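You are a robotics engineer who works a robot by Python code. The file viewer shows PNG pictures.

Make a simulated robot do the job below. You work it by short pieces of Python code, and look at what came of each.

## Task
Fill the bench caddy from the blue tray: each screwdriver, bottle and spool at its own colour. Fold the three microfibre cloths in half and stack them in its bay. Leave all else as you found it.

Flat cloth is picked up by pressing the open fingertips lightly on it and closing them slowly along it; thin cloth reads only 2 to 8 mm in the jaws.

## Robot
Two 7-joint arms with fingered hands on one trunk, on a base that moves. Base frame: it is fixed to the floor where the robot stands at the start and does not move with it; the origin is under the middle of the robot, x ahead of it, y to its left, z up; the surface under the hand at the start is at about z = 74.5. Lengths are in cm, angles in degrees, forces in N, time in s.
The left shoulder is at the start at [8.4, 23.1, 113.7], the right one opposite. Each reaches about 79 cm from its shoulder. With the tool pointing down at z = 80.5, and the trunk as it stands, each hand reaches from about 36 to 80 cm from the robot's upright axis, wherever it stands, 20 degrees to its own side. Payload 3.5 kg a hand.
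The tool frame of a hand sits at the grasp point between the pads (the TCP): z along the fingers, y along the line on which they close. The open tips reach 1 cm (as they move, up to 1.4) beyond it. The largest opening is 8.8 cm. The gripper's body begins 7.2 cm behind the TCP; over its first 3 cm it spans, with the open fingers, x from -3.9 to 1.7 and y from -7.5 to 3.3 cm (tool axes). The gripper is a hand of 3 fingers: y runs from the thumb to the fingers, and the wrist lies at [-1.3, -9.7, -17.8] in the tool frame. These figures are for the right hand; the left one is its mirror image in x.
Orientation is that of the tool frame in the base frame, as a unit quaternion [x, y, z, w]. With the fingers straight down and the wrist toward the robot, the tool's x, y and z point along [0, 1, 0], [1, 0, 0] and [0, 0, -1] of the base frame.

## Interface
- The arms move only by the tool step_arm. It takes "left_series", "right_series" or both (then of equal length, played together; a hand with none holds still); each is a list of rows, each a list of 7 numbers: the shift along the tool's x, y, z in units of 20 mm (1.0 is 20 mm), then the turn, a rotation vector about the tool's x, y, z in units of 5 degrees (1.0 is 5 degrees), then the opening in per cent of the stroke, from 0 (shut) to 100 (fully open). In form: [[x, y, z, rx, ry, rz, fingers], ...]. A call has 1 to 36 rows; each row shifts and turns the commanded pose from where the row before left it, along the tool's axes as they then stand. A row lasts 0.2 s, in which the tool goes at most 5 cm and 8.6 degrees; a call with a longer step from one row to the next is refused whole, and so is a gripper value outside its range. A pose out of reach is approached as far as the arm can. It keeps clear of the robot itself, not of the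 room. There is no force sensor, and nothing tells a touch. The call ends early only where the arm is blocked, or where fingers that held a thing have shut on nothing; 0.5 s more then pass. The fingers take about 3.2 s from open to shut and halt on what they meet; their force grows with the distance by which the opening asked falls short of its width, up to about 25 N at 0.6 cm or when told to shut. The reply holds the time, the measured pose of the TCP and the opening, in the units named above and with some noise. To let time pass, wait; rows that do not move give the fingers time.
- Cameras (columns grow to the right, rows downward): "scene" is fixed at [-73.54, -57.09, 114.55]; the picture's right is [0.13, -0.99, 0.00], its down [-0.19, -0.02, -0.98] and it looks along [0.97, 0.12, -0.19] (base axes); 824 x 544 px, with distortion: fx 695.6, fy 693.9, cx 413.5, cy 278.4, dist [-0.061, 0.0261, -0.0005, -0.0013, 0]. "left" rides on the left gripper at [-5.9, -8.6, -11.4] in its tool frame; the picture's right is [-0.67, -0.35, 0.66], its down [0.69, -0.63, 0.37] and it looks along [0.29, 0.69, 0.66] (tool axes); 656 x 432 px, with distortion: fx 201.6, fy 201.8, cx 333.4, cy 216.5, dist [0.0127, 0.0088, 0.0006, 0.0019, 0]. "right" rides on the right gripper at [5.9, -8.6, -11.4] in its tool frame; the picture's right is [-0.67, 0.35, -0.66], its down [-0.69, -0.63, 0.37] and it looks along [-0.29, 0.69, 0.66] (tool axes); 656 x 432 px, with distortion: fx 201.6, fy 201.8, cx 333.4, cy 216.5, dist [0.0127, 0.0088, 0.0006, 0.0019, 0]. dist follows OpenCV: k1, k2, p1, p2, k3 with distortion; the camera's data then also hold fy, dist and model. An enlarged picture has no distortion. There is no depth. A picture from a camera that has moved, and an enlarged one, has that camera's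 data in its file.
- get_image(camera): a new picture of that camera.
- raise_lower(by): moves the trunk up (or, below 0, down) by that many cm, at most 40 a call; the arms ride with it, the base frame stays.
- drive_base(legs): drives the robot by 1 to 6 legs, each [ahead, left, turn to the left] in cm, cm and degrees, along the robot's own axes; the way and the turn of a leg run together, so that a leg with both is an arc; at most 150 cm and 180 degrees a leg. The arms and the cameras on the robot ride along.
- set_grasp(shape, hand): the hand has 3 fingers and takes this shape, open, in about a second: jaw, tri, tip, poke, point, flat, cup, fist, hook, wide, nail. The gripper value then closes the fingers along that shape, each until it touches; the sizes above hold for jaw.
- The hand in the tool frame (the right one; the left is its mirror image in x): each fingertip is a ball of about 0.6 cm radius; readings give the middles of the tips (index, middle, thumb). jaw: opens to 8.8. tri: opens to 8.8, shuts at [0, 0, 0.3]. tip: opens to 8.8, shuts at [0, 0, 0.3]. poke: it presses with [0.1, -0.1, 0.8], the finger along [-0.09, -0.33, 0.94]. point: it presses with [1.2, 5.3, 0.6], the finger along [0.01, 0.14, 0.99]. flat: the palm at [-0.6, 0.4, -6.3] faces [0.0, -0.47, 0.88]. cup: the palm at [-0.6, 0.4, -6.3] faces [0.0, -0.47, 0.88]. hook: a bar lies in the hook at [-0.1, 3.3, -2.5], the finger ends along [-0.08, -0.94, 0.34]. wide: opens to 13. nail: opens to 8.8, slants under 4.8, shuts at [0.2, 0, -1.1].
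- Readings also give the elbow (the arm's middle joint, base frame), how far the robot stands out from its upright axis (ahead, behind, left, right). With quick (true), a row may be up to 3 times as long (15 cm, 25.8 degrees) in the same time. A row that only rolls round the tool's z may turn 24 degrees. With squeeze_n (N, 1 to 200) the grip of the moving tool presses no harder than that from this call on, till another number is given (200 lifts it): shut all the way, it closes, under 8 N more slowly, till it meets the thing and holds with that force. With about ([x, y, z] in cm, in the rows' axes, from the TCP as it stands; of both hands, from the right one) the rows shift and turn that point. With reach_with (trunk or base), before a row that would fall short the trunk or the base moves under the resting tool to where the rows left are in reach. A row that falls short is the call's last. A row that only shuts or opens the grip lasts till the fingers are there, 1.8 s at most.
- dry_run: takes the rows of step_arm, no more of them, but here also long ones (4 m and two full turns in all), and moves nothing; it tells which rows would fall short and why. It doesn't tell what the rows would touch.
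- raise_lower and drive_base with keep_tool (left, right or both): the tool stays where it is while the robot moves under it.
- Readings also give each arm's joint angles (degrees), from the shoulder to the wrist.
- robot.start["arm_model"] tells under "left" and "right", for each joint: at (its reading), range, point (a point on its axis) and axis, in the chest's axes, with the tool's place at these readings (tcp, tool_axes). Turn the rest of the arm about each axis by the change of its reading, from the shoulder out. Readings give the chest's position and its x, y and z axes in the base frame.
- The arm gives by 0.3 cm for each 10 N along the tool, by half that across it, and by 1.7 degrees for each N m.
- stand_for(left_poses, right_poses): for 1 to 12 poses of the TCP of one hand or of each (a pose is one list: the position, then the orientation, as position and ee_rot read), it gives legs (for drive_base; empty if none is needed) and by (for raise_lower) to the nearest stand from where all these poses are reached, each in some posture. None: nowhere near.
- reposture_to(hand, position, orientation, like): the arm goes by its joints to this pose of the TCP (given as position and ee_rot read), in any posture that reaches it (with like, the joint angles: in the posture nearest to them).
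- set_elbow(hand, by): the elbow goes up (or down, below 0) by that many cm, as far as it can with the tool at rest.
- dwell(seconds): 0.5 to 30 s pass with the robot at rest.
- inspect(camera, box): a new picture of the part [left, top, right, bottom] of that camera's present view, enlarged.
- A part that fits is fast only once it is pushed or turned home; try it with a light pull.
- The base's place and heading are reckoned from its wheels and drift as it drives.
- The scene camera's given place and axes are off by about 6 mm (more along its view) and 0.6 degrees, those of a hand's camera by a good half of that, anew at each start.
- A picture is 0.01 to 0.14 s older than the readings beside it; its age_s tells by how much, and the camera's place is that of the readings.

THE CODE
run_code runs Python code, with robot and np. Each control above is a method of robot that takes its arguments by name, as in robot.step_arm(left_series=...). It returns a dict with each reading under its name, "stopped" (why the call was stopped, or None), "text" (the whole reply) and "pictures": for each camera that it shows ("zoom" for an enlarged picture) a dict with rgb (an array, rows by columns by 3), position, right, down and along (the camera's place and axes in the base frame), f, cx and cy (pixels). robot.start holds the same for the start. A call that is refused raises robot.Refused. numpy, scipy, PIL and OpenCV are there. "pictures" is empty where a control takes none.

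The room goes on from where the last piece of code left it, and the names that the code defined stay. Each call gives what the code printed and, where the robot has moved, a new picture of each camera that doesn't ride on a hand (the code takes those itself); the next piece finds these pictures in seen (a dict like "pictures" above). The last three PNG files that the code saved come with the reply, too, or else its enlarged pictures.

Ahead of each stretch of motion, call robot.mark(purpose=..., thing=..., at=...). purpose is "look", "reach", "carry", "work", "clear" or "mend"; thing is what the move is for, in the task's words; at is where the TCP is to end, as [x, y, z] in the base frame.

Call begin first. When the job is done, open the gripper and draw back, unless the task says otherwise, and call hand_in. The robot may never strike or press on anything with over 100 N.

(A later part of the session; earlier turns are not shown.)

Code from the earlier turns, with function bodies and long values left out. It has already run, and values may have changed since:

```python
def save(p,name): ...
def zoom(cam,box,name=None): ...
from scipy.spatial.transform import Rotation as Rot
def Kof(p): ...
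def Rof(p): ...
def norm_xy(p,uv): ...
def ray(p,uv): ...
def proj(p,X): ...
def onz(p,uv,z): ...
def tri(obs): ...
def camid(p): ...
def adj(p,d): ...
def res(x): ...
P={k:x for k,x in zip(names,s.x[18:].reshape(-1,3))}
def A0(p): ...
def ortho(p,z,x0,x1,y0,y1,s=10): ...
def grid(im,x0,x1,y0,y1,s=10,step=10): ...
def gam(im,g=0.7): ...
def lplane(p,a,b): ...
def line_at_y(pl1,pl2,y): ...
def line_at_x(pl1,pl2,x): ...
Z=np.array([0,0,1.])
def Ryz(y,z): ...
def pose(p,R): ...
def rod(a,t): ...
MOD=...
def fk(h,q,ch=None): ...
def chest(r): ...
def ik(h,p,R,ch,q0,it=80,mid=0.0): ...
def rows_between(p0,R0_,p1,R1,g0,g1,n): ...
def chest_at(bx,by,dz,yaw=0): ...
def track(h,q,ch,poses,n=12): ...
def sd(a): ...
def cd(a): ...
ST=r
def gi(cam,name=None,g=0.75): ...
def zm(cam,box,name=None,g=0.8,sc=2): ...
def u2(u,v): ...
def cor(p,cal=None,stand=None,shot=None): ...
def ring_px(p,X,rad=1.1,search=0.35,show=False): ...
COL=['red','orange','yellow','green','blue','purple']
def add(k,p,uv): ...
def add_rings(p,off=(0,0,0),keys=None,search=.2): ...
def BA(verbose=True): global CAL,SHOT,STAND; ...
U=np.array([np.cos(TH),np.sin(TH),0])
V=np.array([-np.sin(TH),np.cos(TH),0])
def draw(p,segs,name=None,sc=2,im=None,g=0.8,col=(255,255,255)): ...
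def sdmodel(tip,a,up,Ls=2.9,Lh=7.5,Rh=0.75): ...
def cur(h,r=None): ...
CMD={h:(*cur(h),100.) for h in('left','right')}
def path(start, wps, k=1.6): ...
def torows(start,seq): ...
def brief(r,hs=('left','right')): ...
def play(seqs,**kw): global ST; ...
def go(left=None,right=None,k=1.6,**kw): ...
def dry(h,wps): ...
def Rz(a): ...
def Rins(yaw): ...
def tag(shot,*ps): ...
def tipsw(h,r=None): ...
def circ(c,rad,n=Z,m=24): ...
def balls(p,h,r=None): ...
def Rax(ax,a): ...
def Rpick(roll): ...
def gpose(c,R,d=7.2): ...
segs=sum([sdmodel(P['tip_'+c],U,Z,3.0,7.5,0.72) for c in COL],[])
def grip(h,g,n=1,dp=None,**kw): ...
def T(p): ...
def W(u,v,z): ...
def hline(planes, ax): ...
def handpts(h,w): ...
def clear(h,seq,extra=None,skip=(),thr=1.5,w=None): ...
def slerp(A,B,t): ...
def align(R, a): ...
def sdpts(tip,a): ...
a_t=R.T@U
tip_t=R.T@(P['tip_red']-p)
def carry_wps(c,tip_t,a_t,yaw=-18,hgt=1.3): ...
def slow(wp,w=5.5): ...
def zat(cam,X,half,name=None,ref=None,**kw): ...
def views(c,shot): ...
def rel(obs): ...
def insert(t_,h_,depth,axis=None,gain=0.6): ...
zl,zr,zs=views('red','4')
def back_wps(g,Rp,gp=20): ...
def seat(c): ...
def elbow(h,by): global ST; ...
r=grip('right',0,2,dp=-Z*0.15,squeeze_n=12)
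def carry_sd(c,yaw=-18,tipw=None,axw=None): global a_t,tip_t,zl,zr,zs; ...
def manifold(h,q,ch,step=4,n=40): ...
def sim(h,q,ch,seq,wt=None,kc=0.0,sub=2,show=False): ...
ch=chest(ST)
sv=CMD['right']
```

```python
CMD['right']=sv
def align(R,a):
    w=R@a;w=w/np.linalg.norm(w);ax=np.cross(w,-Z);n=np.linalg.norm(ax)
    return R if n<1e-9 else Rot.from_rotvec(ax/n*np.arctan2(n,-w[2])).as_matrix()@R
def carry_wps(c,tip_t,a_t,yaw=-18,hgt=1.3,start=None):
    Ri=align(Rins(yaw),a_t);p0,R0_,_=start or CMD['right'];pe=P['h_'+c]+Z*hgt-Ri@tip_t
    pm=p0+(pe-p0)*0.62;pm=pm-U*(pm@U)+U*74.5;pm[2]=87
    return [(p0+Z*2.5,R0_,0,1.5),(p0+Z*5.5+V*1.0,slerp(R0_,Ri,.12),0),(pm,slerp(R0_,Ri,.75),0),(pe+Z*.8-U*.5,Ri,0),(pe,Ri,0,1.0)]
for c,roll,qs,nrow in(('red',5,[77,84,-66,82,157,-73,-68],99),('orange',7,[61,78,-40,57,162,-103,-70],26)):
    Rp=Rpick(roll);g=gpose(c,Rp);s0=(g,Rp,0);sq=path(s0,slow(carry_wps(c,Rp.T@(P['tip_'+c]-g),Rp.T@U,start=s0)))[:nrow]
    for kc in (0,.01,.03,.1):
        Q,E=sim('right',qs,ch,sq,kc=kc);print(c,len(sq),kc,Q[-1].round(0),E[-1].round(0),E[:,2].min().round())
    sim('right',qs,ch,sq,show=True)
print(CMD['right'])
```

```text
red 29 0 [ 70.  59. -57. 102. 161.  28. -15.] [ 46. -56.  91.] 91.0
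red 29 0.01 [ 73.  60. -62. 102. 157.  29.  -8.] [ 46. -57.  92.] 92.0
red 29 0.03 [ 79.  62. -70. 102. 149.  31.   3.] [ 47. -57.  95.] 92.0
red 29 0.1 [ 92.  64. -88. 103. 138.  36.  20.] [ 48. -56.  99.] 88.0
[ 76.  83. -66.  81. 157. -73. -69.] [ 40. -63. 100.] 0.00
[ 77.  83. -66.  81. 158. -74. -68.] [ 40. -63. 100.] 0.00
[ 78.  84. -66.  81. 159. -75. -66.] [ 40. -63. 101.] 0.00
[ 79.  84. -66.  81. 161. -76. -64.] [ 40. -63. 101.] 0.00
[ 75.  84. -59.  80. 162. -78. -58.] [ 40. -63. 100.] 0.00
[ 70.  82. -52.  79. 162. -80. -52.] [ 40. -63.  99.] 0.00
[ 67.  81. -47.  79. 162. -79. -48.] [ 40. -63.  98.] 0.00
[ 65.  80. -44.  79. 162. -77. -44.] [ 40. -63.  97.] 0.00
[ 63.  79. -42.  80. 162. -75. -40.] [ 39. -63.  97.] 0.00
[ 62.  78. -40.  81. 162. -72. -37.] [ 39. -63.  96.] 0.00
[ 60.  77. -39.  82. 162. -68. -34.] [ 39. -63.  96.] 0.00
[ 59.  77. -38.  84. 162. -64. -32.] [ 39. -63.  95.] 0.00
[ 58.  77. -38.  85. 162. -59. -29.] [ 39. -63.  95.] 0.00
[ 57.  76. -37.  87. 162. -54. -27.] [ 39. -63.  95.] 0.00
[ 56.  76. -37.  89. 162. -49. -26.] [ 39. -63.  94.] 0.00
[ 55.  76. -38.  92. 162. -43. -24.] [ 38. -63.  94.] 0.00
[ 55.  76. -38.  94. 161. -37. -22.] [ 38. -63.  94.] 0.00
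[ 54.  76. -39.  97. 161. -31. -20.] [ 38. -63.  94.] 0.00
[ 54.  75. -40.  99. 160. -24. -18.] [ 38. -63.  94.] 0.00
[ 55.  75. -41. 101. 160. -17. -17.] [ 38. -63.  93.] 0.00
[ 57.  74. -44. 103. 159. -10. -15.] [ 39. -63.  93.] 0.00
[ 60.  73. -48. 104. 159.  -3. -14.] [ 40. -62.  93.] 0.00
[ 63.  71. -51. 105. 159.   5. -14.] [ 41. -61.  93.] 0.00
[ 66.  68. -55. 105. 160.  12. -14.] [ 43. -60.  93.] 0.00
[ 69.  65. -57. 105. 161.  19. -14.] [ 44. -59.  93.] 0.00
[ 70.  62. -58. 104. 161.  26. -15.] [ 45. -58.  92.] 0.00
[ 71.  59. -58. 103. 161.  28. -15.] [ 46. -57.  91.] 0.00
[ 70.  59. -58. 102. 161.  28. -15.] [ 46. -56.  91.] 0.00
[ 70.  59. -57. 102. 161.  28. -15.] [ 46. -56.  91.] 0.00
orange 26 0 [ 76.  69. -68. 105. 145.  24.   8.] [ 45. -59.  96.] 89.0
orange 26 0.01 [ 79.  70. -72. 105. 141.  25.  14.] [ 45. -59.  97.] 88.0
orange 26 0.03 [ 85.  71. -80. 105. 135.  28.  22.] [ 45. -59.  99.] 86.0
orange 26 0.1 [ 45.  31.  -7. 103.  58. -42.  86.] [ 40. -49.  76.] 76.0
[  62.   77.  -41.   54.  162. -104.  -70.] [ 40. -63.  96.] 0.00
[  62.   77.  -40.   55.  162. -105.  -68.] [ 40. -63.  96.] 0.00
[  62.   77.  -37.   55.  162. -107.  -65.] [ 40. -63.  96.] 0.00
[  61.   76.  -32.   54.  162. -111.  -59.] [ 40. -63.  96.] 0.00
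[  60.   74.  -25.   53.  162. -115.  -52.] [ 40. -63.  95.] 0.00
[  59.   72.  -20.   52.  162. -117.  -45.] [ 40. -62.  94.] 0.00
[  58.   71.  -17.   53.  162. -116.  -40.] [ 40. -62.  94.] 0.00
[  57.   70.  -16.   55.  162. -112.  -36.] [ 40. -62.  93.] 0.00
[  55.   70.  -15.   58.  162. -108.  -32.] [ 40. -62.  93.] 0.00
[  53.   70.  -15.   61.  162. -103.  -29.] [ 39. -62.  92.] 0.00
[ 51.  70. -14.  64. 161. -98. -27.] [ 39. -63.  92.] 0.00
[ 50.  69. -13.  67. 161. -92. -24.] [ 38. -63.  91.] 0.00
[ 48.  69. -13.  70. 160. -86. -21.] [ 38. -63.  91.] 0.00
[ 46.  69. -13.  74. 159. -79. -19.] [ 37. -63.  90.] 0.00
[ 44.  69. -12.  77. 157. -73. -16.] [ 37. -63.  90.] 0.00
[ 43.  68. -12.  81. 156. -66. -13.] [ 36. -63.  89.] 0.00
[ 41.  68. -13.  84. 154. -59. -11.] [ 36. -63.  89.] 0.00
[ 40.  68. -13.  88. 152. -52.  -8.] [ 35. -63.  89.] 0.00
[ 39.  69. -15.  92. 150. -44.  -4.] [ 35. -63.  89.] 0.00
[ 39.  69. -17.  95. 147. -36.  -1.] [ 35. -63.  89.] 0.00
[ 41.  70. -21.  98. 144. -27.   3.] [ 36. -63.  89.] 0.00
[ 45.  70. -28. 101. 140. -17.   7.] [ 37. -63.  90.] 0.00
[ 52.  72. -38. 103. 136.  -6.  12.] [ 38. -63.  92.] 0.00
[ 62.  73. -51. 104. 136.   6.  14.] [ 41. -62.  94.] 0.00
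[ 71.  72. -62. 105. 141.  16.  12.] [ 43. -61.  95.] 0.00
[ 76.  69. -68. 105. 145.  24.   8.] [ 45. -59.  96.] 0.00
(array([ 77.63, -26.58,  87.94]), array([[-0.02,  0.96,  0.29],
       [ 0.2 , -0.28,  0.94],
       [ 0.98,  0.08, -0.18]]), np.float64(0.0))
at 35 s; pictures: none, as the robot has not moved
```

```python
rng=np.random.default_rng(0)
def allik(h,p,R,ch,n=150):
    m=MOD[h];out=[]
    for i in range(n):
        q,e,pts=ik(h,p,R,ch,rng.uniform(m['rng'][:,0],m['rng'][:,1]),it=60)
        if e<0.1: out.append((q,pts[3]))
    return out
def showik(sol,zmin=92,dz=4):
    seen=set()
    for q,e in sorted(sol,key=lambda s:(s[0][5]>0,s[0][4]>0,s[0][6]>0,s[1][2])):
        key=(q[5]>0,q[4]>0,q[6]>0,int(e[2]//dz))
        if e[2]>zmin and key not in seen: seen.add(key);print('  ',q.round(0),e.round(0))
for c in('yellow','green'):
    Rp=Rpick(3);print('pick',c);showik(allik('right',gpose(c,Rp),Rp,ch))
for c in('orange','purple'):
    print('ins',c);showik(allik('right',P['h_'+c]+Z*6,Rins(-18),ch))
```

```text
pick yellow
   [ 119.   28.  137.   72.  -49. -122. -117.] [ 55. -41. 106.]
   [ 120.   78. -140.   72. -162.  -71. -102.] [ 43. -59. 109.]
   [  54.   72.  -24.   71.  144. -100.  -55.] [ 39. -63.  93.]
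   [ 61.  78. -40.  72. 151. -91. -63.] [ 39. -63.  96.]
   [ 74.  84. -65.  72. 161. -82. -73.] [ 40. -63. 100.]
   [ 54.  72. -24.  71. -97. 100.  63.] [ 39. -63.  93.]
   [ 64.  80. -47.  72. -77.  88.  62.] [ 39. -63.  97.]
   [ 77.  84. -70.  72. -63.  81.  59.] [ 40. -63. 101.]
   [  97.   85. -100.   72.  -47.   75.   53.] [ 41. -62. 104.]
   [ 116.   81. -132.   72.  -26.   71.   43.] [ 43. -60. 108.]
   [104.  18. 111.  72.  44. 162. -47.] [ 55. -38.  97.]
   [112.  22. 124.  72.  50. 139. -31.] [ 55. -39. 102.]
   [117.  26. 133.  72.  49. 127. -24.] [ 55. -40. 104.]
pick green
   [ 112.    4.  117.   85.   -6. -148.  -94.] [ 54. -30.  99.]
   [ 115.    6.  121.   85.  -14. -142. -100.] [ 54. -30. 101.]
   [ 128.   19.  145.   84.  -57. -108. -124.] [ 54. -34. 109.]
   [ 108.    2.  111.   85.   11. -160.  -81.] [ 54. -30.  97.]
   [ 83.  82. -74.  85. 153. -67. -66.] [ 41. -62. 101.]
   [ 97.  83. -94.  85. 162. -62. -74.] [ 42. -61. 104.]
   [ 58.  71. -32.  84. -93.  86.  82.] [ 40. -62.  93.]
   [ 66.  77. -48.  85. -80.  77.  81.] [ 41. -62.  96.]
   [ 79.  81. -68.  85. -67.  69.  79.] [ 41. -62. 100.]
   [ 99.  82. -97.  85. -49.  61.  72.] [ 42. -61. 105.]
   [-60. 145.  48.  73. -20.  61.  53.] [ 43. -56. 108.]
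   [107.   2. 110.  85.  49. 162. -43.] [ 54. -29.  97.]
   [114.   5. 119.  85.  55. 144. -31.] [ 54. -30. 100.]
   [124.  13. 136.  85.  56. 120. -19.] [ 54. -32. 106.]
   [128.  19. 145.  84.  54. 108. -13.] [ 54. -34. 109.]
ins orange
   [  76.   64.  -71.  101.  -27.  -28. -152.] [ 46. -58.  94.]
   [  86.   65.  -86.  101.  -33.  -34. -136.] [ 47. -57.  97.]
   [ 108.   62. -117.  100.  -34.  -49. -110.] [ 50. -53. 104.]
   [ 120.   54. -136.  100.  -29.  -60.  -95.] [ 51. -49. 108.]
   [ 123.  -19.  141.  100.   34. -105.   -1.] [ 48. -18. 100.]
   [ 123.  -19.  141.  100.   34. -105.   -1.] [ 48. -18. 100.]
   [ 72.  62. -65. 101. 143.  26.   7.] [ 45. -58.  92.]
   [ 90.  65. -91. 101. 128.  36.  30.] [ 48. -57.  98.]
   [125. -16. 145. 100. 145. 105. 110.] [ 49. -18. 101.]
   [ 113.   60. -124.  100.  120.   53.   48.] [ 50. -52. 106.]
   [ 121.   54. -138.  100.  118.   61.   54.] [ 52. -49. 108.]
ins purple
   [  66.   76.  -64.   98.  -71.  -17. -113.] [ 41. -62.  95.]
   [  71.   77.  -71.   98.  -70.  -20. -109.] [ 41. -62.  97.]
   [ 91.  78. -99.  98. -66. -33. -98.] [ 43. -61. 101.]
   [ 111.   73. -128.   97.  -57.  -48.  -87.] [ 46. -58. 106.]
   [ 120.   67. -142.   97.  -51.  -58.  -80.] [ 48. -55. 108.]
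   [ 121.    2.  144.   97.   27. -121.   -0.] [ 53. -27. 102.]
   [ 107.  -11.  122.   98.   47. -123.   21.] [ 51. -23.  94.]
   [ 111.   -8.  127.   98.   43. -124.   16.] [ 52. -24.  96.]
   [ 118.   -2.  139.   97.   33. -122.    6.] [ 53. -26. 100.]
   [ 58.  73. -52.  97. 106.  10.  52.] [ 40. -62.  93.]
   [114.  -6. 132.  97. 133. 123. 106.] [ 52. -25.  98.]
   [  93.   78. -101.   98.   97.   34.   65.] [ 43. -61. 102.]
   [ 103.   76. -115.   98.   97.   42.   66.] [ 45. -59. 104.]
   [ 119.   68. -142.   97.   98.   57.   69.] [ 48. -55. 108.]
at 35 s; pictures: none, as the robot has not moved
```

```python
qn=np.array(ST['right_joint angles']);pf,Rf,_,_=fk('right',qn,ch);pm_,Rm_=cur('right');off=pm_-pf;print(off)
Ri=align(Rins(-18),a_t);ph=P['h_orange']+Z*1.3-Ri@tip_t
pe=ph+Z*1.2-V*1.5-U*0.5
for like in([90,65,-91,101,128,36,30],[100,64,-105,101,124,43,38],[76,64,-70,101,140,28,10]):
    qe,e,pts=ik('right',pe-off,Ri,ch,like);print(qe.round(0),pts[3].round(0))
    sq=[]
    for t in np.linspace(0,1,11):
        p,R,pts,_=fk('right',qn+(qe-qn)*t,ch);sq.append((p+off,R,0))
    print(np.array([T(s[0]) for s in sq]).T,np.array([T(s[0]+s[1]@tip_t) for s in sq]).T,sep='\n')
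    clear('right',sq,sdpts(tip_t,a_t),w=1.3,thr=3)
for kc in(.03,.06,.1):
    q=ik('right',ph,Ri,ch,[95,65,-98,101,126,40,34])[0];out=[]
    for c0,c in zip(COL[1:-1],COL[2:]):
        sv=CMD['right']
        try:
            Rp=Rpick(3);g=gpose(c,Rp);pi=P['h_'+c0]+Z*4.5;CMD['right']=(pi,Rins(-18),27)
            sq=path((fk('right',q,ch)[0],Rins(-18),27),[(pi,Rins(-18),27)]+slow(back_wps(g,Rp)))
        finally: CMD['right']=sv
        Q,E=sim('right',q,ch,sq,kc=kc);q=Q[-1];s0=(g,Rp,0)
        sq=path(s0,slow(carry_wps(c,Rp.T@(P['tip_'+c]-g),Rp.T@U,start=s0)));Q2,E2=sim('right',q,ch,sq,kc=kc)
        print(kc,c,q.round(0),E[-1].round(0),Q2[-1].round(0),E2[-1].round(0),'minz',min(E[:,2].min(),E2[:,2].min()).round(),'minq6',min(Q[:,5].min(),Q2[:,5].min()).round(),'maxstep',np.abs(np.diff(Q2,axis=0)).max().round());q=Q2[-1]
```

```text
[ 0.24 -0.15 -0.37]
[ 95.  72. -92. 106. 134.  34.  28.] [ 46. -58. 102.]
[[ 78.8   76.75  74.84  73.34  72.45  72.26  72.78  73.96  75.66  77.71  79.86]
 [-22.88 -18.67 -15.58 -13.49 -12.28 -11.84 -12.15 -13.21 -15.08 -17.84 -21.53]
 [ 87.94  89.31  90.29  90.92  91.26  91.32  91.14  90.73  90.12  89.35  88.48]]
[[ 79.27  77.48  75.68  74.19  73.22  72.9   73.29  74.34  75.94  77.89  79.9 ]
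 [-23.19 -18.71 -15.33 -12.98 -11.55 -10.99 -11.24 -12.34 -14.33 -17.28 -21.26]
 [ 80.66  82.04  83.04  83.69  84.03  84.1   83.91  83.49  82.86  82.07  81.18]]
clear right 11 {'slab': (2.71, 'midP', 10), 'block': (1.78, 'obj0', 0), 'sd_red': (1.14, 'obj1', 9)}
[ 105.   71. -106.  106.  128.   39.   37.] [ 47. -57. 104.]
[[ 78.8   76.51  74.28  72.48  71.38  71.1   71.66  73.01  75.    77.38  79.86]
 [-22.88 -17.81 -14.1  -11.61 -10.18  -9.7  -10.12 -11.44 -13.74 -17.08 -21.53]
 [ 87.94  89.41  90.34  90.81  90.91  90.74  90.36  89.86  89.33  88.84  88.48]]
[[ 79.27  77.23  75.08  73.23  71.98  71.52  71.93  73.15  75.07  77.43  79.9 ]
 [-23.19 -17.81 -13.8  -11.06  -9.47  -8.9   -9.3  -10.67 -13.07 -16.58 -21.26]
 [ 80.66  82.15  83.09  83.57  83.67  83.49  83.11  82.61  82.06  81.56  81.18]]
clear right 11 {'slab': (2.71, 'midP', 10), 'block': (1.78, 'obj0', 0), 'sd_red': (1.26, 'midD', 9)}
[ 79.  70. -71. 106. 147.  27.  10.] [ 45. -59.  97.]
[[ 78.8   77.    75.42  74.26  73.63  73.58  74.11  75.14  76.56  78.2   79.86]
 [-22.88 -19.78 -17.52 -16.   -15.11 -14.79 -15.   -15.74 -17.05 -18.96 -21.53]
 [ 87.94  89.17  90.24  91.12  91.78  92.16  92.22  91.9   91.17  90.02  88.48]]
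[[ 79.27  77.74  76.33  75.25  74.62  74.53  74.97  75.89  77.15  78.57  79.9 ]
 [-23.19 -19.83 -17.26 -15.43 -14.28 -13.77 -13.89 -14.66 -16.12 -18.31 -21.26]
 [ 80.66  81.91  83.    83.91  84.59  84.99  85.05  84.71  83.95  82.76  81.18]]
clear right 11 {'slab': (2.71, 'midP', 10), 'block': (1.78, 'obj0', 0), 'sd_red': (0.76, 'obj1', 9)}
0.03 yellow [  97.   85. -100.   73.  -47.   75.   53.] [ 41. -62. 104.] [ 47.  44. -19. 102.  49. -29. 103.] [ 40. -54.  81.] minz 81.0 minq6 -29.0 maxstep 18.0
0.03 green [ 97.  83. -95.  85. -51.  62.  72.] [ 42. -61. 104.] [ 48.  54. -25. 101.  46. -20. 111.] [ 40. -58.  84.] minz 79.0 minq6 -29.0 maxstep 9.0
0.03 blue [ 83.  85. -80.  67. -58.  84.  51.] [ 40. -63. 102.] [ 49.  62. -29. 100.  46. -13. 112.] [ 39. -60.  87.] minz 83.0 minq6 -20.0 maxstep 10.0
0.03 purple [ 85.  85. -80.  78. -58.  74.  64.] [ 40. -63. 102.] [ 49.  68. -33.  99.  48.  -6. 113.] [ 38. -62.  90.] minz 85.0 minq6 -13.0 maxstep 8.0
0.06 yellow [ 90.  86. -90.  73. -52.  77.  56.] [ 40. -63. 103.] [ 49.  49. -25. 102.  42. -25. 113.] [ 41. -56.  83.] minz 83.0 minq6 -25.0 maxstep 10.0
0.06 green [ 92.  83. -87.  85. -56.  64.  75.] [ 42. -62. 103.] [ 50.  57. -28. 101.  41. -18. 117.] [ 40. -59.  85.] minz 81.0 minq6 -25.0 maxstep 8.0
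0.06 blue [ 81.  85. -76.  66. -60.  85.  52.] [ 40. -63. 101.] [ 49.  62. -30. 100.  43. -13. 116.] [ 39. -60.  87.] minz 83.0 minq6 -18.0 maxstep 9.0
0.06 purple [ 83.  85. -77.  77. -59.  74.  64.] [ 40. -63. 102.] [ 50.  68. -34.  99.  46.  -6. 115.] [ 38. -62.  90.] minz 85.0 minq6 -13.0 maxstep 8.0
0.1 yellow [ 85.  85. -81.  73. -57.  78.  57.] [ 40. -63. 102.] [ 50.  50. -26. 102.  40. -24. 115.] [ 41. -56.  83.] minz 83.0 minq6 -24.0 maxstep 10.0
0.1 green [ 88.  82. -82.  85. -58.  65.  76.] [ 42. -62. 102.] [ 49.  56. -28. 101.  42. -19. 116.] [ 40. -59.  85.] minz 81.0 minq6 -25.0 maxstep 8.0
0.1 blue [ 79.  85. -74.  66. -61.  85.  52.] [ 40. -63. 101.] [ 49.  62. -30. 100.  45. -13. 114.] [ 39. -60.  87.] minz 83.0 minq6 -19.0 maxstep 9.0
0.1 purple [ 81.  84. -75.  77. -61.  75.  65.] [ 40. -63. 101.] [ 49.  68. -33.  99.  48.  -6. 113.] [ 38. -62.  90.] minz 85.0 minq6 -13.0 maxstep 8.0
at 35 s; pictures: none, as the robot has not moved
```

```python
def back_wps(g,Rp,gp=20,start=None,mid=None):
    p0,R0_,_=start or CMD['right'];p1=p0-R0_[:,2]*2.6+Z*0.6
    pm=p0+(g-p0)*0.42;pm=pm-U*(pm@U)+U*74.0;pm[2]=86.5;Rm=slerp(R0_,Rp,.3)
    if mid is not None: Rm=Rot.from_rotvec(np.radians(mid[:3])).as_matrix()@Rm;pm=pm+W(*mid[3:])
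    return [(p1,R0_,27,1.3),(pm,Rm,gp),(g+Z*5.5+V*.8,slerp(R0_,Rp,.92),gp),(g+Z*2.2,Rp,gp,1.5),(g+Z*0.12,Rp,gp,0.8)]
def carry_wps(c,tip_t,a_t,yaw=-18,hgt=1.3,start=None,mid=None):
    Ri=align(Rz(yaw)@Ryz(U,V),a_t);p0,R0_,_=start or CMD['right'];pe=P['h_'+c]+Z*hgt-Ri@tip_t
    pm=p0+(pe-p0)*0.62;pm=pm-U*(pm@U)+U*74.5;pm[2]=87;Rm=slerp(R0_,Ri,.75)
    if mid is not None: Rm=Rot.from_rotvec(np.radians(mid[:3])).as_matrix()@Rm;pm=pm+W(*mid[3:])
    return [(p0+Z*2.5,R0_,0,1.5),(p0+Z*5.5+V*1.0,slerp(R0_,Ri,.12),0),(pm,Rm,0),(pe+Z*.8-U*.5,Ri,0),(pe,Ri,0,1.0)]
def Rpk(roll,al): return Rax(U,roll)@Ryz(V,U*cd(al)-Z*sd(al))
def simcarry(c,q,al,yaw,mid,kc):
    Rp=Rpk(3,al);g=gpose(c,Rp);s0=(g,Rp,0);wp=slow(carry_wps(c,Rp.T@(P['tip_'+c]-g),Rp.T@U,yaw,start=s0,mid=mid))
    sq=path(s0,wp+[(wp[-1][0]-Z*4,None,0,.6)]);q=ik('right',g,Rp,ch,q)[0];return sim('right',q,ch,sq,kc=kc)+(sq,)
for nm,q in(('A',[60,78,-40,72,151,-91,-63]),('Alow',[54,72,-24,71,144,-100,-55]),('B',[90,86,-90,73,-52,77,56])):
  for al in(83,65):
    for yaw in(-35,-18,-5):
      for mid in(None,[0,0,20,0,0,0],[0,0,-25,0,0,0],[0,0,0,0,0,8]):
        o=[simcarry('yellow',q,al,yaw,mid,kc) for kc in(.04,.1)]
        print(nm,al,yaw,mid,[(int(x[1][:,2].min()),x[0][-1][4:].round().tolist()) for x in o])
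```

```text
A 83 -35 None [(90, [143.0, 53.0, -9.0]), (71, [24.0, -44.0, 96.0])]
A 83 -35 [0, 0, 20, 0, 0, 0] [(86, [141.0, 55.0, -3.0]), (71, [24.0, -44.0, 96.0])]
A 83 -35 [0, 0, -25, 0, 0, 0] [(86, [147.0, 49.0, -19.0]), (71, [26.0, -44.0, 93.0])]
A 83 -35 [0, 0, 0, 0, 0, 8] [(92, [141.0, 56.0, -2.0]), (71, [23.0, -43.0, 100.0])]
A 83 -18 None [(89, [128.0, 25.0, 25.0]), (76, [57.0, -30.0, 84.0])]
A 83 -18 [0, 0, 20, 0, 0, 0] [(85, [123.0, 29.0, 32.0]), (75, [59.0, -32.0, 81.0])]
A 83 -18 [0, 0, -25, 0, 0, 0] [(90, [138.0, 20.0, 13.0]), (75, [59.0, -33.0, 80.0])]
A 83 -18 [0, 0, 0, 0, 0, 8] [(93, [125.0, 28.0, 30.0]), (77, [56.0, -29.0, 86.0])]
A 83 -5 None [(84, [118.0, -17.0, 35.0]), (79, [100.0, -34.0, 48.0])]
A 83 -5 [0, 0, 20, 0, 0, 0] [(81, [106.0, -26.0, 44.0]), (77, [96.0, -41.0, 50.0])]
A 83 -5 [0, 0, -25, 0, 0, 0] [(85, [126.0, -14.0, 29.0]), (79, [101.0, -32.0, 47.0])]
A 83 -5 [0, 0, 0, 0, 0, 8] [(83, [115.0, -19.0, 38.0]), (79, [100.0, -34.0, 48.0])]
A 65 -35 None [(96, [159.0, 58.0, 16.0]), (74, [29.0, -70.0, 109.0])]
A 65 -35 [0, 0, 20, 0, 0, 0] [(94, [159.0, 58.0, 16.0]), (74, [29.0, -69.0, 112.0])]
A 65 -35 [0, 0, -25, 0, 0, 0] [(96, [159.0, 58.0, 16.0]), (73, [29.0, -71.0, 103.0])]
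A 65 -35 [0, 0, 0, 0, 0, 8] [(80, [28.0, -65.0, 134.0]), (75, [29.0, -69.0, 115.0])]
A 65 -18 None [(86, [47.0, -39.0, 114.0]), (81, [53.0, -49.0, 100.0])]
A 65 -18 [0, 0, 20, 0, 0, 0] [(86, [45.0, -38.0, 116.0]), (80, [53.0, -49.0, 99.0])]
A 65 -18 [0, 0, -25, 0, 0, 0] [(96, [151.0, 29.0, 14.0]), (78, [55.0, -54.0, 93.0])]
A 65 -18 [0, 0, 0, 0, 0, 8] [(86, [46.0, -38.0, 116.0]), (81, [52.0, -47.0, 102.0])]
A 65 -5 None [(95, [81.0, -11.0, 81.0]), (86, [83.0, -33.0, 72.0])]
A 65 -5 [0, 0, 20, 0, 0, 0] [(92, [82.0, -12.0, 80.0]), (85, [83.0, -37.0, 71.0])]
A 65 -5 [0, 0, -25, 0, 0, 0] [(90, [84.0, -23.0, 75.0]), (85, [83.0, -38.0, 71.0])]
A 65 -5 [0, 0, 0, 0, 0, 8] [(94, [82.0, -14.0, 78.0]), (87, [83.0, -32.0, 72.0])]
Alow 83 -35 None [(86, [141.0, 55.0, -4.0]), (71, [25.0, -44.0, 94.0])]
Alow 83 -35 [0, 0, 20, 0, 0, 0] [(84, [140.0, 57.0, -0.0]), (71, [25.0, -44.0, 94.0])]
Alow 83 -35 [0, 0, -25, 0, 0, 0] [(88, [144.0, 51.0, -12.0]), (71, [26.0, -45.0, 92.0])]
Alow 83 -35 [0, 0, 0, 0, 0, 8] [(90, [139.0, 58.0, 2.0]), (71, [24.0, -43.0, 98.0])]
Alow 83 -18 None [(86, [124.0, 28.0, 31.0]), (75, [59.0, -33.0, 80.0])]
Alow 83 -18 [0, 0, 20, 0, 0, 0] [(84, [123.0, 30.0, 33.0]), (75, [60.0, -35.0, 78.0])]
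Alow 83 -18 [0, 0, -25, 0, 0, 0] [(88, [132.0, 23.0, 20.0]), (75, [61.0, -36.0, 77.0])]
Alow 83 -18 [0, 0, 0, 0, 0, 8] [(91, [122.0, 31.0, 34.0]), (76, [58.0, -31.0, 82.0])]
Alow 83 -5 None [(83, [113.0, -21.0, 40.0]), (78, [98.0, -38.0, 49.0])]
Alow 83 -5 [0, 0, 20, 0, 0, 0] [(81, [106.0, -26.0, 44.0]), (77, [96.0, -42.0, 50.0])]
Alow 83 -5 [0, 0, -25, 0, 0, 0] [(83, [114.0, -19.0, 38.0]), (78, [98.0, -37.0, 49.0])]
Alow 83 -5 [0, 0, 0, 0, 0, 8] [(82, [112.0, -21.0, 40.0]), (78, [98.0, -37.0, 49.0])]
Alow 65 -35 None [(75, [29.0, -68.0, 116.0]), (73, [29.0, -70.0, 107.0])]
Alow 65 -35 [0, 0, 20, 0, 0, 0] [(77, [29.0, -67.0, 122.0]), (74, [29.0, -70.0, 109.0])]
Alow 65 -35 [0, 0, -25, 0, 0, 0] [(73, [29.0, -70.0, 106.0]), (73, [29.0, -71.0, 101.0])]
Alow 65 -35 [0, 0, 0, 0, 0, 8] [(77, [29.0, -67.0, 125.0]), (74, [29.0, -69.0, 112.0])]
Alow 65 -18 None [(83, [51.0, -44.0, 105.0]), (79, [54.0, -52.0, 96.0])]
Alow 65 -18 [0, 0, 20, 0, 0, 0] [(84, [49.0, -42.0, 108.0]), (79, [54.0, -52.0, 96.0])]
Alow 65 -18 [0, 0, -25, 0, 0, 0] [(79, [54.0, -52.0, 96.0]), (77, [55.0, -57.0, 90.0])]
Alow 65 -18 [0, 0, 0, 0, 0, 8] [(84, [49.0, -42.0, 109.0]), (80, [53.0, -50.0, 98.0])]
Alow 65 -5 None [(89, [84.0, -25.0, 74.0]), (84, [83.0, -40.0, 71.0])]
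Alow 65 -5 [0, 0, 20, 0, 0, 0] [(90, [84.0, -25.0, 74.0]), (83, [82.0, -42.0, 70.0])]
Alow 65 -5 [0, 0, -25, 0, 0, 0] [(85, [83.0, -36.0, 72.0]), (82, [82.0, -45.0, 70.0])]
Alow 65 -5 [0, 0, 0, 0, 0, 8] [(89, [84.0, -25.0, 74.0]), (85, [83.0, -38.0, 71.0])]
B 83 -35 None [(71, [22.0, -43.0, 101.0]), (71, [23.0, -43.0, 100.0])]
B 83 -35 [0, 0, 20, 0, 0, 0] [(72, [20.0, -42.0, 107.0]), (71, [21.0, -43.0, 103.0])]
B 83 -35 [0, 0, -25, 0, 0, 0] [(71, [26.0, -44.0, 93.0]), (71, [25.0, -44.0, 95.0])]
B 83 -35 [0, 0, 0, 0, 0, 8] [(72, [18.0, -42.0, 111.0]), (72, [21.0, -42.0, 105.0])]
B 83 -18 None [(80, [42.0, -20.0, 105.0]), (79, [46.0, -22.0, 100.0])]
B 83 -18 [0, 0, 20, 0, 0, 0] [(81, [37.0, -19.0, 111.0]), (80, [43.0, -21.0, 104.0])]
B 83 -18 [0, 0, -25, 0, 0, 0] [(77, [54.0, -27.0, 89.0]), (77, [54.0, -27.0, 89.0])]
B 83 -18 [0, 0, 0, 0, 0, 8] [(81, [35.0, -18.0, 114.0]), (80, [42.0, -20.0, 105.0])]
B 83 -5 None [(91, [38.0, 11.0, 117.0]), (91, [44.0, 12.0, 111.0])]
B 83 -5 [0, 0, 20, 0, 0, 0] [(91, [34.0, 10.0, 121.0]), (91, [41.0, 11.0, 114.0])]
B 83 -5 [0, 0, -25, 0, 0, 0] [(93, [55.0, 15.0, 102.0]), (93, [56.0, 15.0, 101.0])]
B 83 -5 [0, 0, 0, 0, 0, 8] [(91, [34.0, 10.0, 120.0]), (91, [42.0, 12.0, 113.0])]
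B 65 -35 None [(81, [28.0, -64.0, 136.0]), (77, [29.0, -67.0, 122.0])]
B 65 -35 [0, 0, 20, 0, 0, 0] [(84, [27.0, -62.0, 147.0]), (78, [29.0, -66.0, 129.0])]
B 65 -35 [0, 0, -25, 0, 0, 0] [(75, [29.0, -68.0, 117.0]), (74, [29.0, -70.0, 110.0])]
B 65 -35 [0, 0, 0, 0, 0, 8] [(89, [24.0, -60.0, 161.0]), (84, [27.0, -63.0, 145.0])]
B 65 -18 None [(93, [29.0, -29.0, 143.0]), (89, [40.0, -33.0, 126.0])]
B 65 -18 [0, 0, 20, 0, 0, 0] [(94, [26.0, -28.0, 147.0]), (90, [38.0, -32.0, 129.0])]
B 65 -18 [0, 0, -25, 0, 0, 0] [(89, [41.0, -34.0, 124.0]), (85, [47.0, -39.0, 113.0])]
B 65 -18 [0, 0, 0, 0, 0, 8] [(96, [20.0, -27.0, 156.0]), (92, [33.0, -30.0, 136.0])]
B 65 -5 None [(99, [22.0, -2.0, 143.0]), (98, [40.0, -2.0, 124.0])]
B 65 -5 [0, 0, 20, 0, 0, 0] [(99, [19.0, -2.0, 145.0]), (99, [38.0, -2.0, 126.0])]
B 65 -5 [0, 0, -25, 0, 0, 0] [(99, [38.0, -2.0, 126.0]), (98, [56.0, -3.0, 107.0])]
B 65 -5 [0, 0, 0, 0, 0, 8] [(99, [14.0, -2.0, 150.0]), (99, [35.0, -2.0, 129.0])]
at 35 s; pictures: none, as the robot has not moved
```

```python
man=manifold('right',ST['right_joint angles'],chest(ST),3,60)
p0,R0_,_=CMD['right']
for ez in(86,89,91):
    q=min(man,key=lambda m:abs(m[1][2]-ez)+(m[0][0]>70)*9)[0]
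    for yaw in(-5,-2,2):
        Ri=align(Rz(yaw)@Ryz(U,V),a_t);pe=P['h_orange']+Z*1.3-Ri@tip_t
        sq=path(CMD['right'],[(pe+Z*.6,Ri,0,1.5,4),(pe,Ri,0,1),(pe-Z*4.1,Ri,0,.6)])
        sq=[(a-off,b,c) for a,b,c in sq]
        print(ez,yaw,[(int(E[:,2].min()),int(E[-1,2]),Q[-1][4:].round().tolist()) for Q,E in [sim('right',q,ch,sq,kc=kc) for kc in(.03,.06,.12)]])
        if ez==86: clear('right',[(pe-Z*3,Ri,27),(pe-Z*4.1,Ri,27),(pe-Z*2,Ri,27)])
```

```text
86 -5 [(86, 90, [54.0, 6.0, 102.0]), (86, 90, [58.0, 6.0, 98.0]), (85, 91, [63.0, 8.0, 93.0])]
clear right 3 {'slab': (0.67, 'midP', 2), 'sd_red': (1.46, 'th', 2)}
86 -2 [(86, 93, [52.0, 15.0, 104.0]), (86, 93, [55.0, 15.0, 102.0]), (85, 94, [58.0, 17.0, 99.0])]
clear right 3 {'slab': (0.48, 'midP', 0)}
86 2 [(86, 95, [46.0, 24.0, 110.0]), (86, 96, [48.0, 24.0, 109.0]), (85, 96, [49.0, 25.0, 108.0])]
clear right 3 {'slab': (0.25, 'midP', 0)}
89 -5 [(88, 89, [34.0, 4.0, 121.0]), (88, 89, [41.0, 5.0, 113.0]), (88, 90, [53.0, 6.0, 103.0])]
89 -2 [(88, 91, [34.0, 11.0, 121.0]), (88, 92, [41.0, 12.0, 114.0]), (88, 93, [51.0, 14.0, 106.0])]
89 2 [(88, 93, [32.0, 20.0, 123.0]), (88, 94, [38.0, 21.0, 118.0]), (88, 95, [45.0, 23.0, 112.0])]
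91 -5 [(89, 89, [18.0, 4.0, 136.0]), (89, 89, [29.0, 4.0, 125.0]), (89, 89, [45.0, 5.0, 110.0])]
91 -2 [(90, 90, [19.0, 10.0, 135.0]), (90, 91, [30.0, 10.0, 125.0]), (90, 92, [44.0, 13.0, 111.0])]
91 2 [(91, 92, [17.0, 18.0, 135.0]), (90, 93, [28.0, 19.0, 126.0]), (90, 94, [40.0, 22.0, 116.0])]
at 35 s; pictures: none, as the robot has not moved
```

```python
robot.mark(purpose='mend',thing='orange screwdriver (elbow off the pull-out)',at=[float(a) for a in CMD['right'][0]])
elbow('right',7)
YAW=-4
Ri=align(Rz(YAW)@Ryz(U,V),a_t);pe=P['h_orange']+Z*1.3-Ri@tip_t
if ST['right_elbow'][2]>85:
    robot.mark(purpose='carry',thing='orange screwdriver',at=[float(a) for a in pe-Z*4.1])
    r=go(right=[(pe+Z*.6,Ri,0,1.5,3.5),(pe,Ri,0,1)])
    zl,zr,zs=views('orange','orange2')
```

```text
t=35.6 stopped=None
 right p=[ 77.75 -26.62  87.96] err=[ 0.12 -0.04  0.02] rot=[ 0.11 -0.01  0.12] w=1.10 q=[ 55.  62. -37. 106.  28. -18. 129.] elbow=[41.2, -59.7, 88.0] 
 chest [19.17, -13.63, 100.15]
t=37.2 stopped=None
 right p=[ 79.52 -23.88  87.31] err=[ 0.13 -0.07  0.03] rot=[-0.23 -0.08 -0.01] w=1.10 q=[ 72.  64. -58.  94.  35.   2. 126.] elbow=[45.2, -58.2, 92.8] 
 chest [19.16, -13.62, 100.16]
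at 37 s; pictures: scene, a.png, b.png, c.png
```

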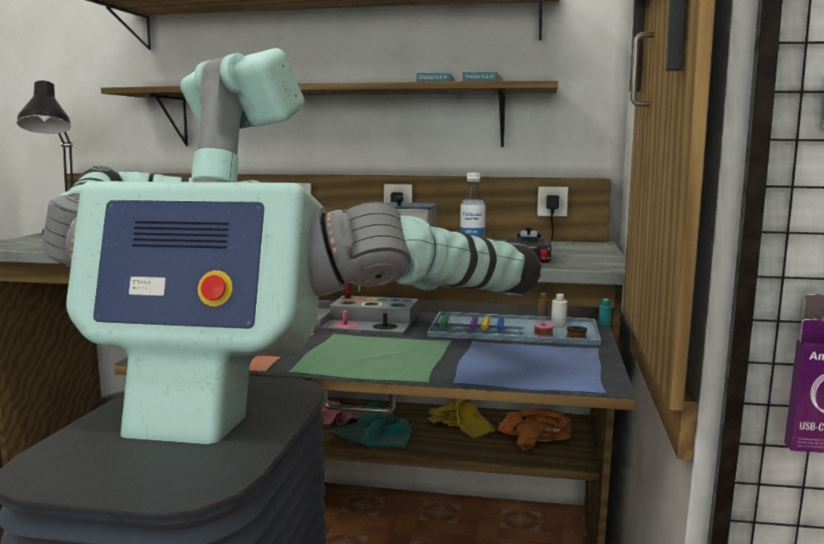

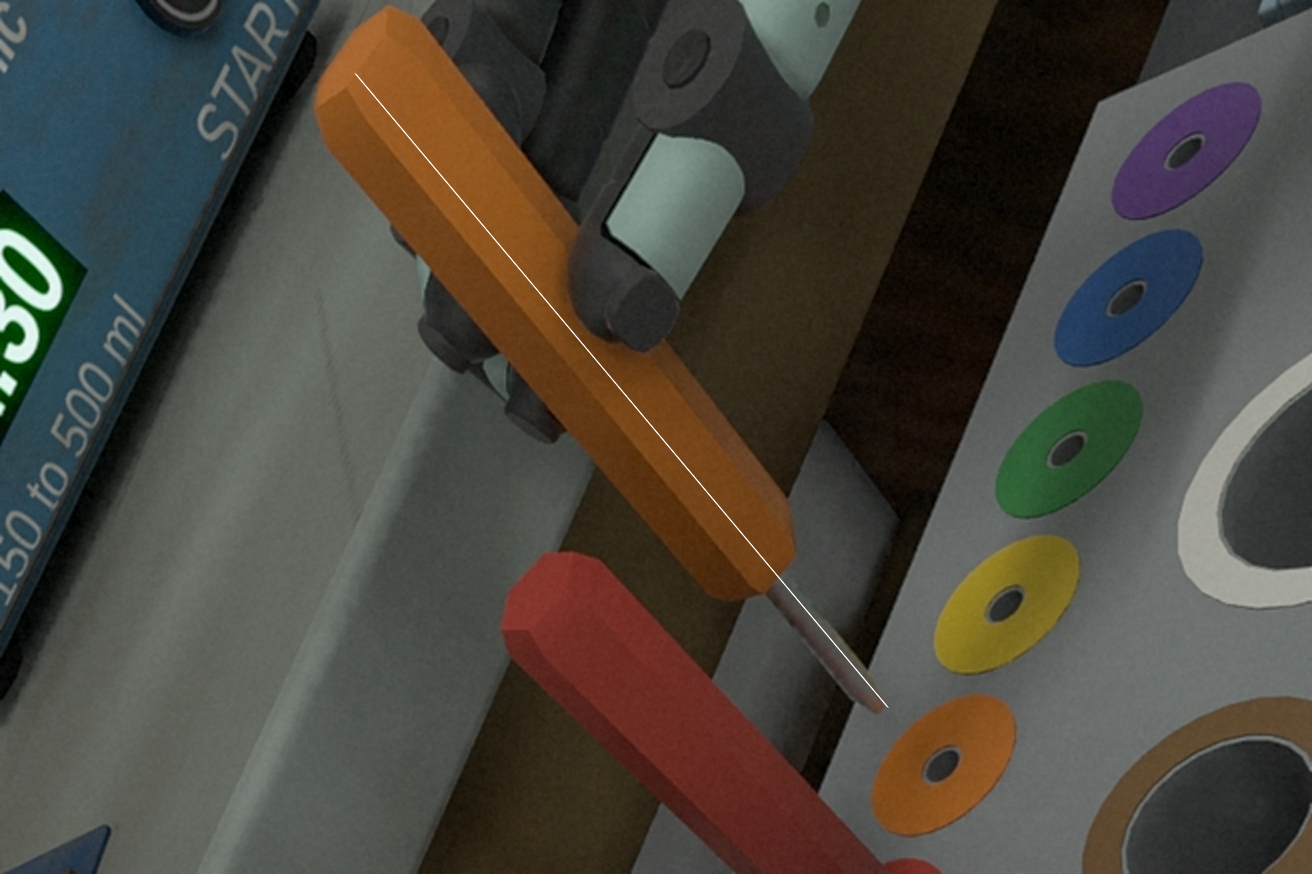

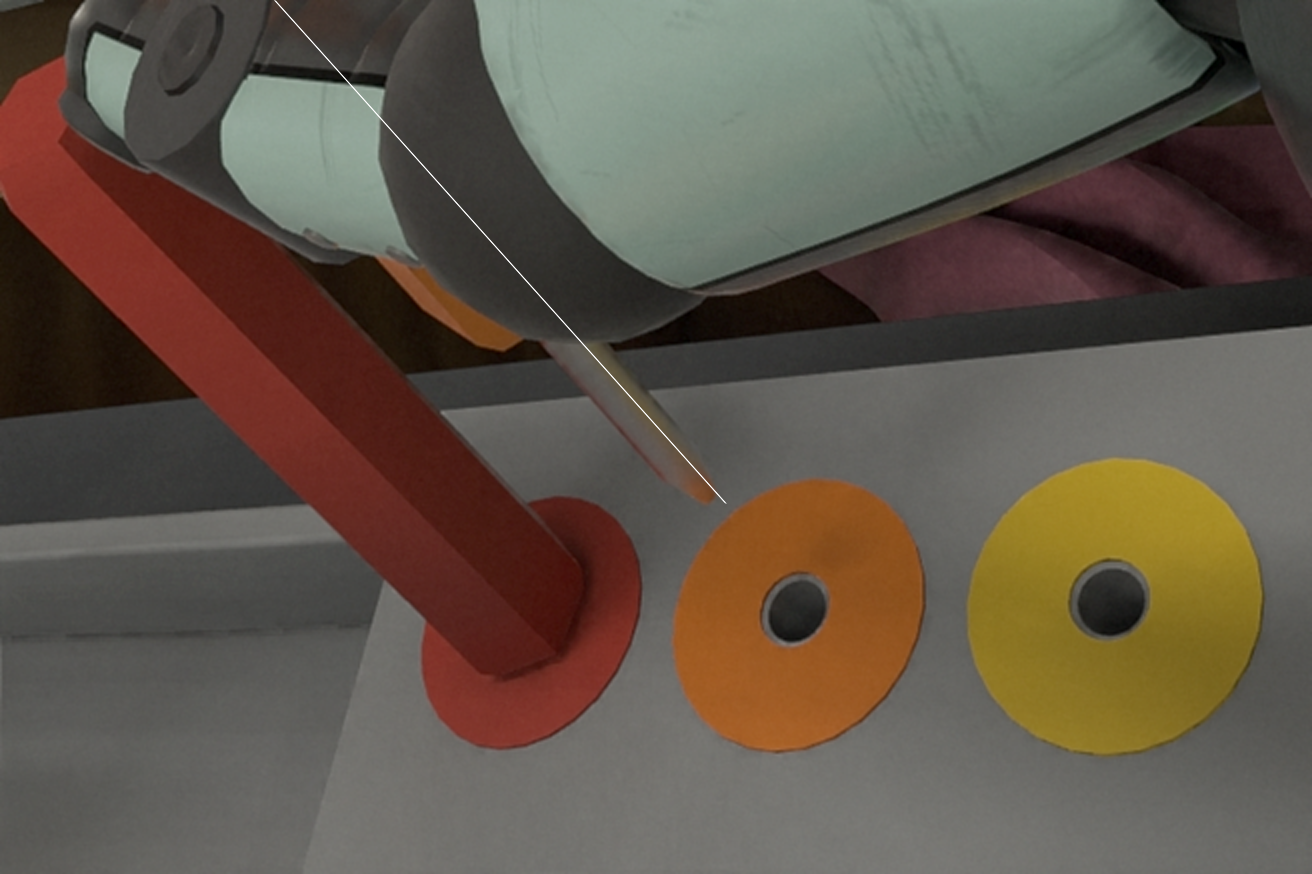

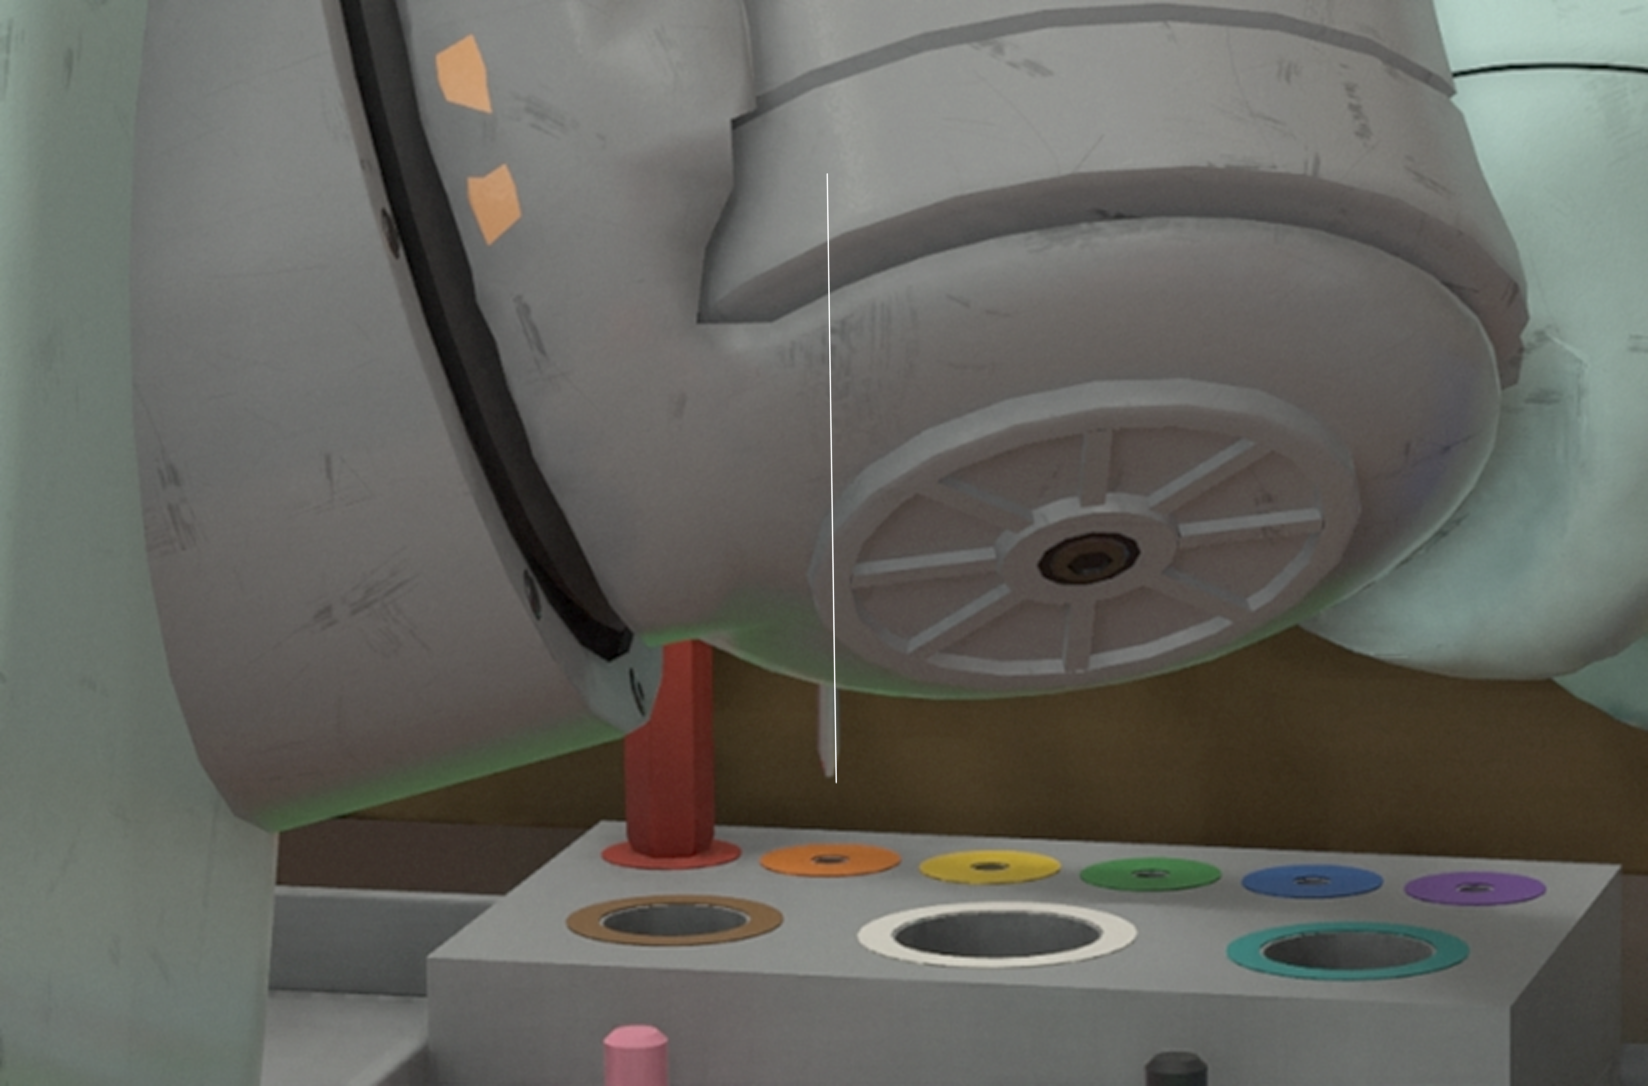

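```python
t_,h_=rel([(zl,(879,708),(942,765)),(zr,(706,494),(795,609)),(zs,(829,776),(830,859))])
def axis2(o1,o2):
    a=np.cross(lplane(cor(o1[0]),u2(*o1[1]),u2(*o1[2]))[0],lplane(cor(o2[0]),u2(*o2[1]),u2(*o2[2]))[0]);a/=np.linalg.norm(a);a*=np.sign(a[2]);print('axis',np.degrees(a[:2]));return a
ax=axis2((zl,(879,708),(352,57)),(zr,(706,494),(575,342)))
r=insert(t_,h_,2.7,ax,0.5);print(r['right_fingertips'])
zat('left',[P['h_orange'],P['h_orange']+Z*8],60,'b.png');
```

```text
tip [ 79.54 -23.52  80.13] [0.01 0.   0.01] hole [ 79.35 -23.57  78.69] [0.01 0.02 0.02] d [0.19 0.05 1.44]
axis [-0.09 -1.08]
t=39.1 stopped=None
 right p=[ 79.29 -23.84  83.16] err=[ 0.08 -0.05  0.02] rot=[ 0.25 -0.18 -0.06] w=1.10 q=[ 67.  60. -56.  91.  33.   5. 121.] elbow=[44.7, -57.5, 89.9] 
 chest [19.15, -13.62, 100.16]
[[0.49, 0.97, 0.35], [-0.94, 1.09, 0.3], [-0.01, -1.26, 0.21]]
at 39 s; pictures: scene, b.png
```

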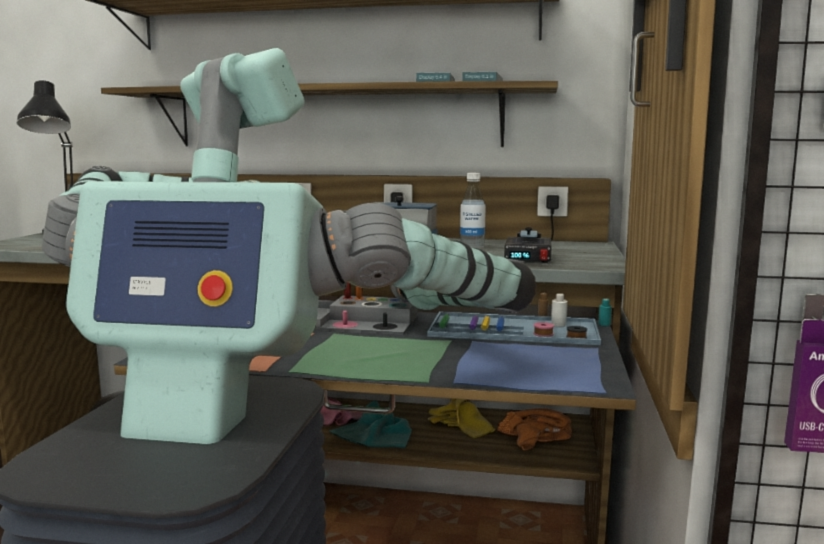

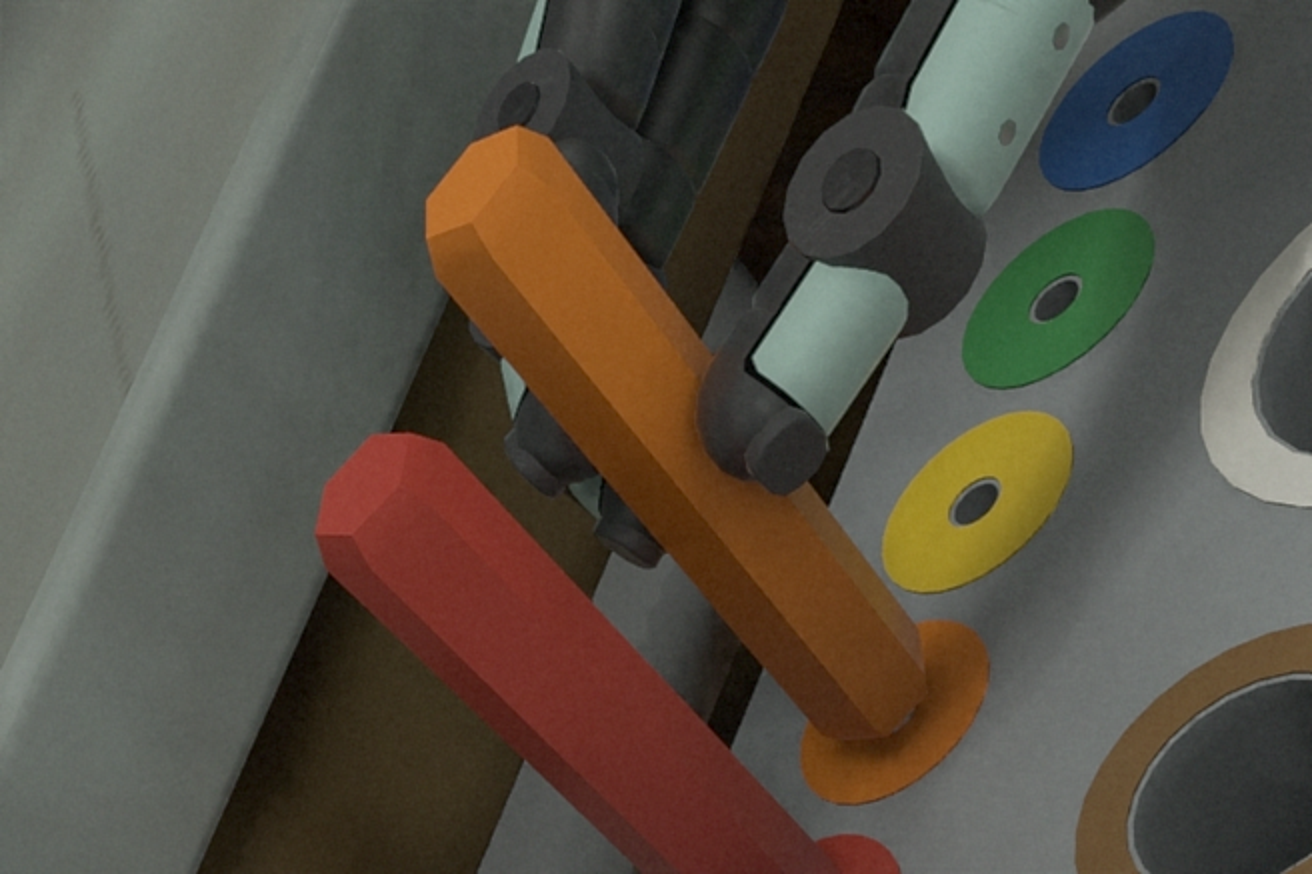

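```python
s4=zm('scene',[415,290,525,362]);tag('S',s4);draw(s4,segs,'a.png')
s5=zm('scene',[430,310,630,410],'b.png',sc=1)
seat('orange')
AL=87;Rp=Rpick(9);g=gpose('yellow',Rp)+Z*0.3-V*0.07
wp=slow(back_wps(g-Z*.12,Rp,15.5));sq=path((*CMD['right'][:2],27),wp);clear('right',sq,skip=('sds',))
for kc in(.02,.06,.12):
    Q,E=sim('right',ST['right_joint angles'],chest(ST),[(a-off,b,c) for a,b,c in sq],kc=kc);print(kc,Q[-1].round(),E[-1].round(),E[:,2].min().round(),Q[:,5].min().round())
    s0=(g,Rp,0);w2=slow(carry_wps('yellow',Rp.T@(P['tip_yellow']-g),Rp.T@U,YAW,start=s0,mid=[0,0,-20,0,0,0]));s2_=path(s0,w2+[(w2[-1][0]-Z*4,None,0,.6)])
    Q,E=sim('right',Q[-1],chest(ST),[(a-off,b,c) for a,b,c in s2_],kc=kc);print('   carry',Q[-1].round(),E[-1].round(),E[:,2].min().round(),Q[:,5].min().round())
```

```text
clear right 29 {'table': (1.28, 'th', 28), 'slab': (0.92, 'midP', 1), 'sd_orange': (0.19, 'mid', 1)}
0.02 [ 85.  83. -82.  66. -53.  87.  52.] [ 41. -63. 102.] 90.0 5.0
   carry [ 70.  65. -65.  89.  49.  18. 106.] [ 45. -59.  92.] 92.0 11.0
0.06 [ 83.  83. -79.  66. -55.  88.  52.] [ 41. -63. 101.] 90.0 5.0
   carry [ 69.  64. -65.  89.  48.  18. 107.] [ 45. -59.  92.] 92.0 10.0
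0.12 [ 80.  83. -74.  66. -58.  89.  53.] [ 41. -63. 101.] 90.0 5.0
   carry [ 71.  65. -66.  89.  51.  19. 105.] [ 45. -59.  92.] 92.0 10.0
at 39 s; pictures: a.png, b.png
```

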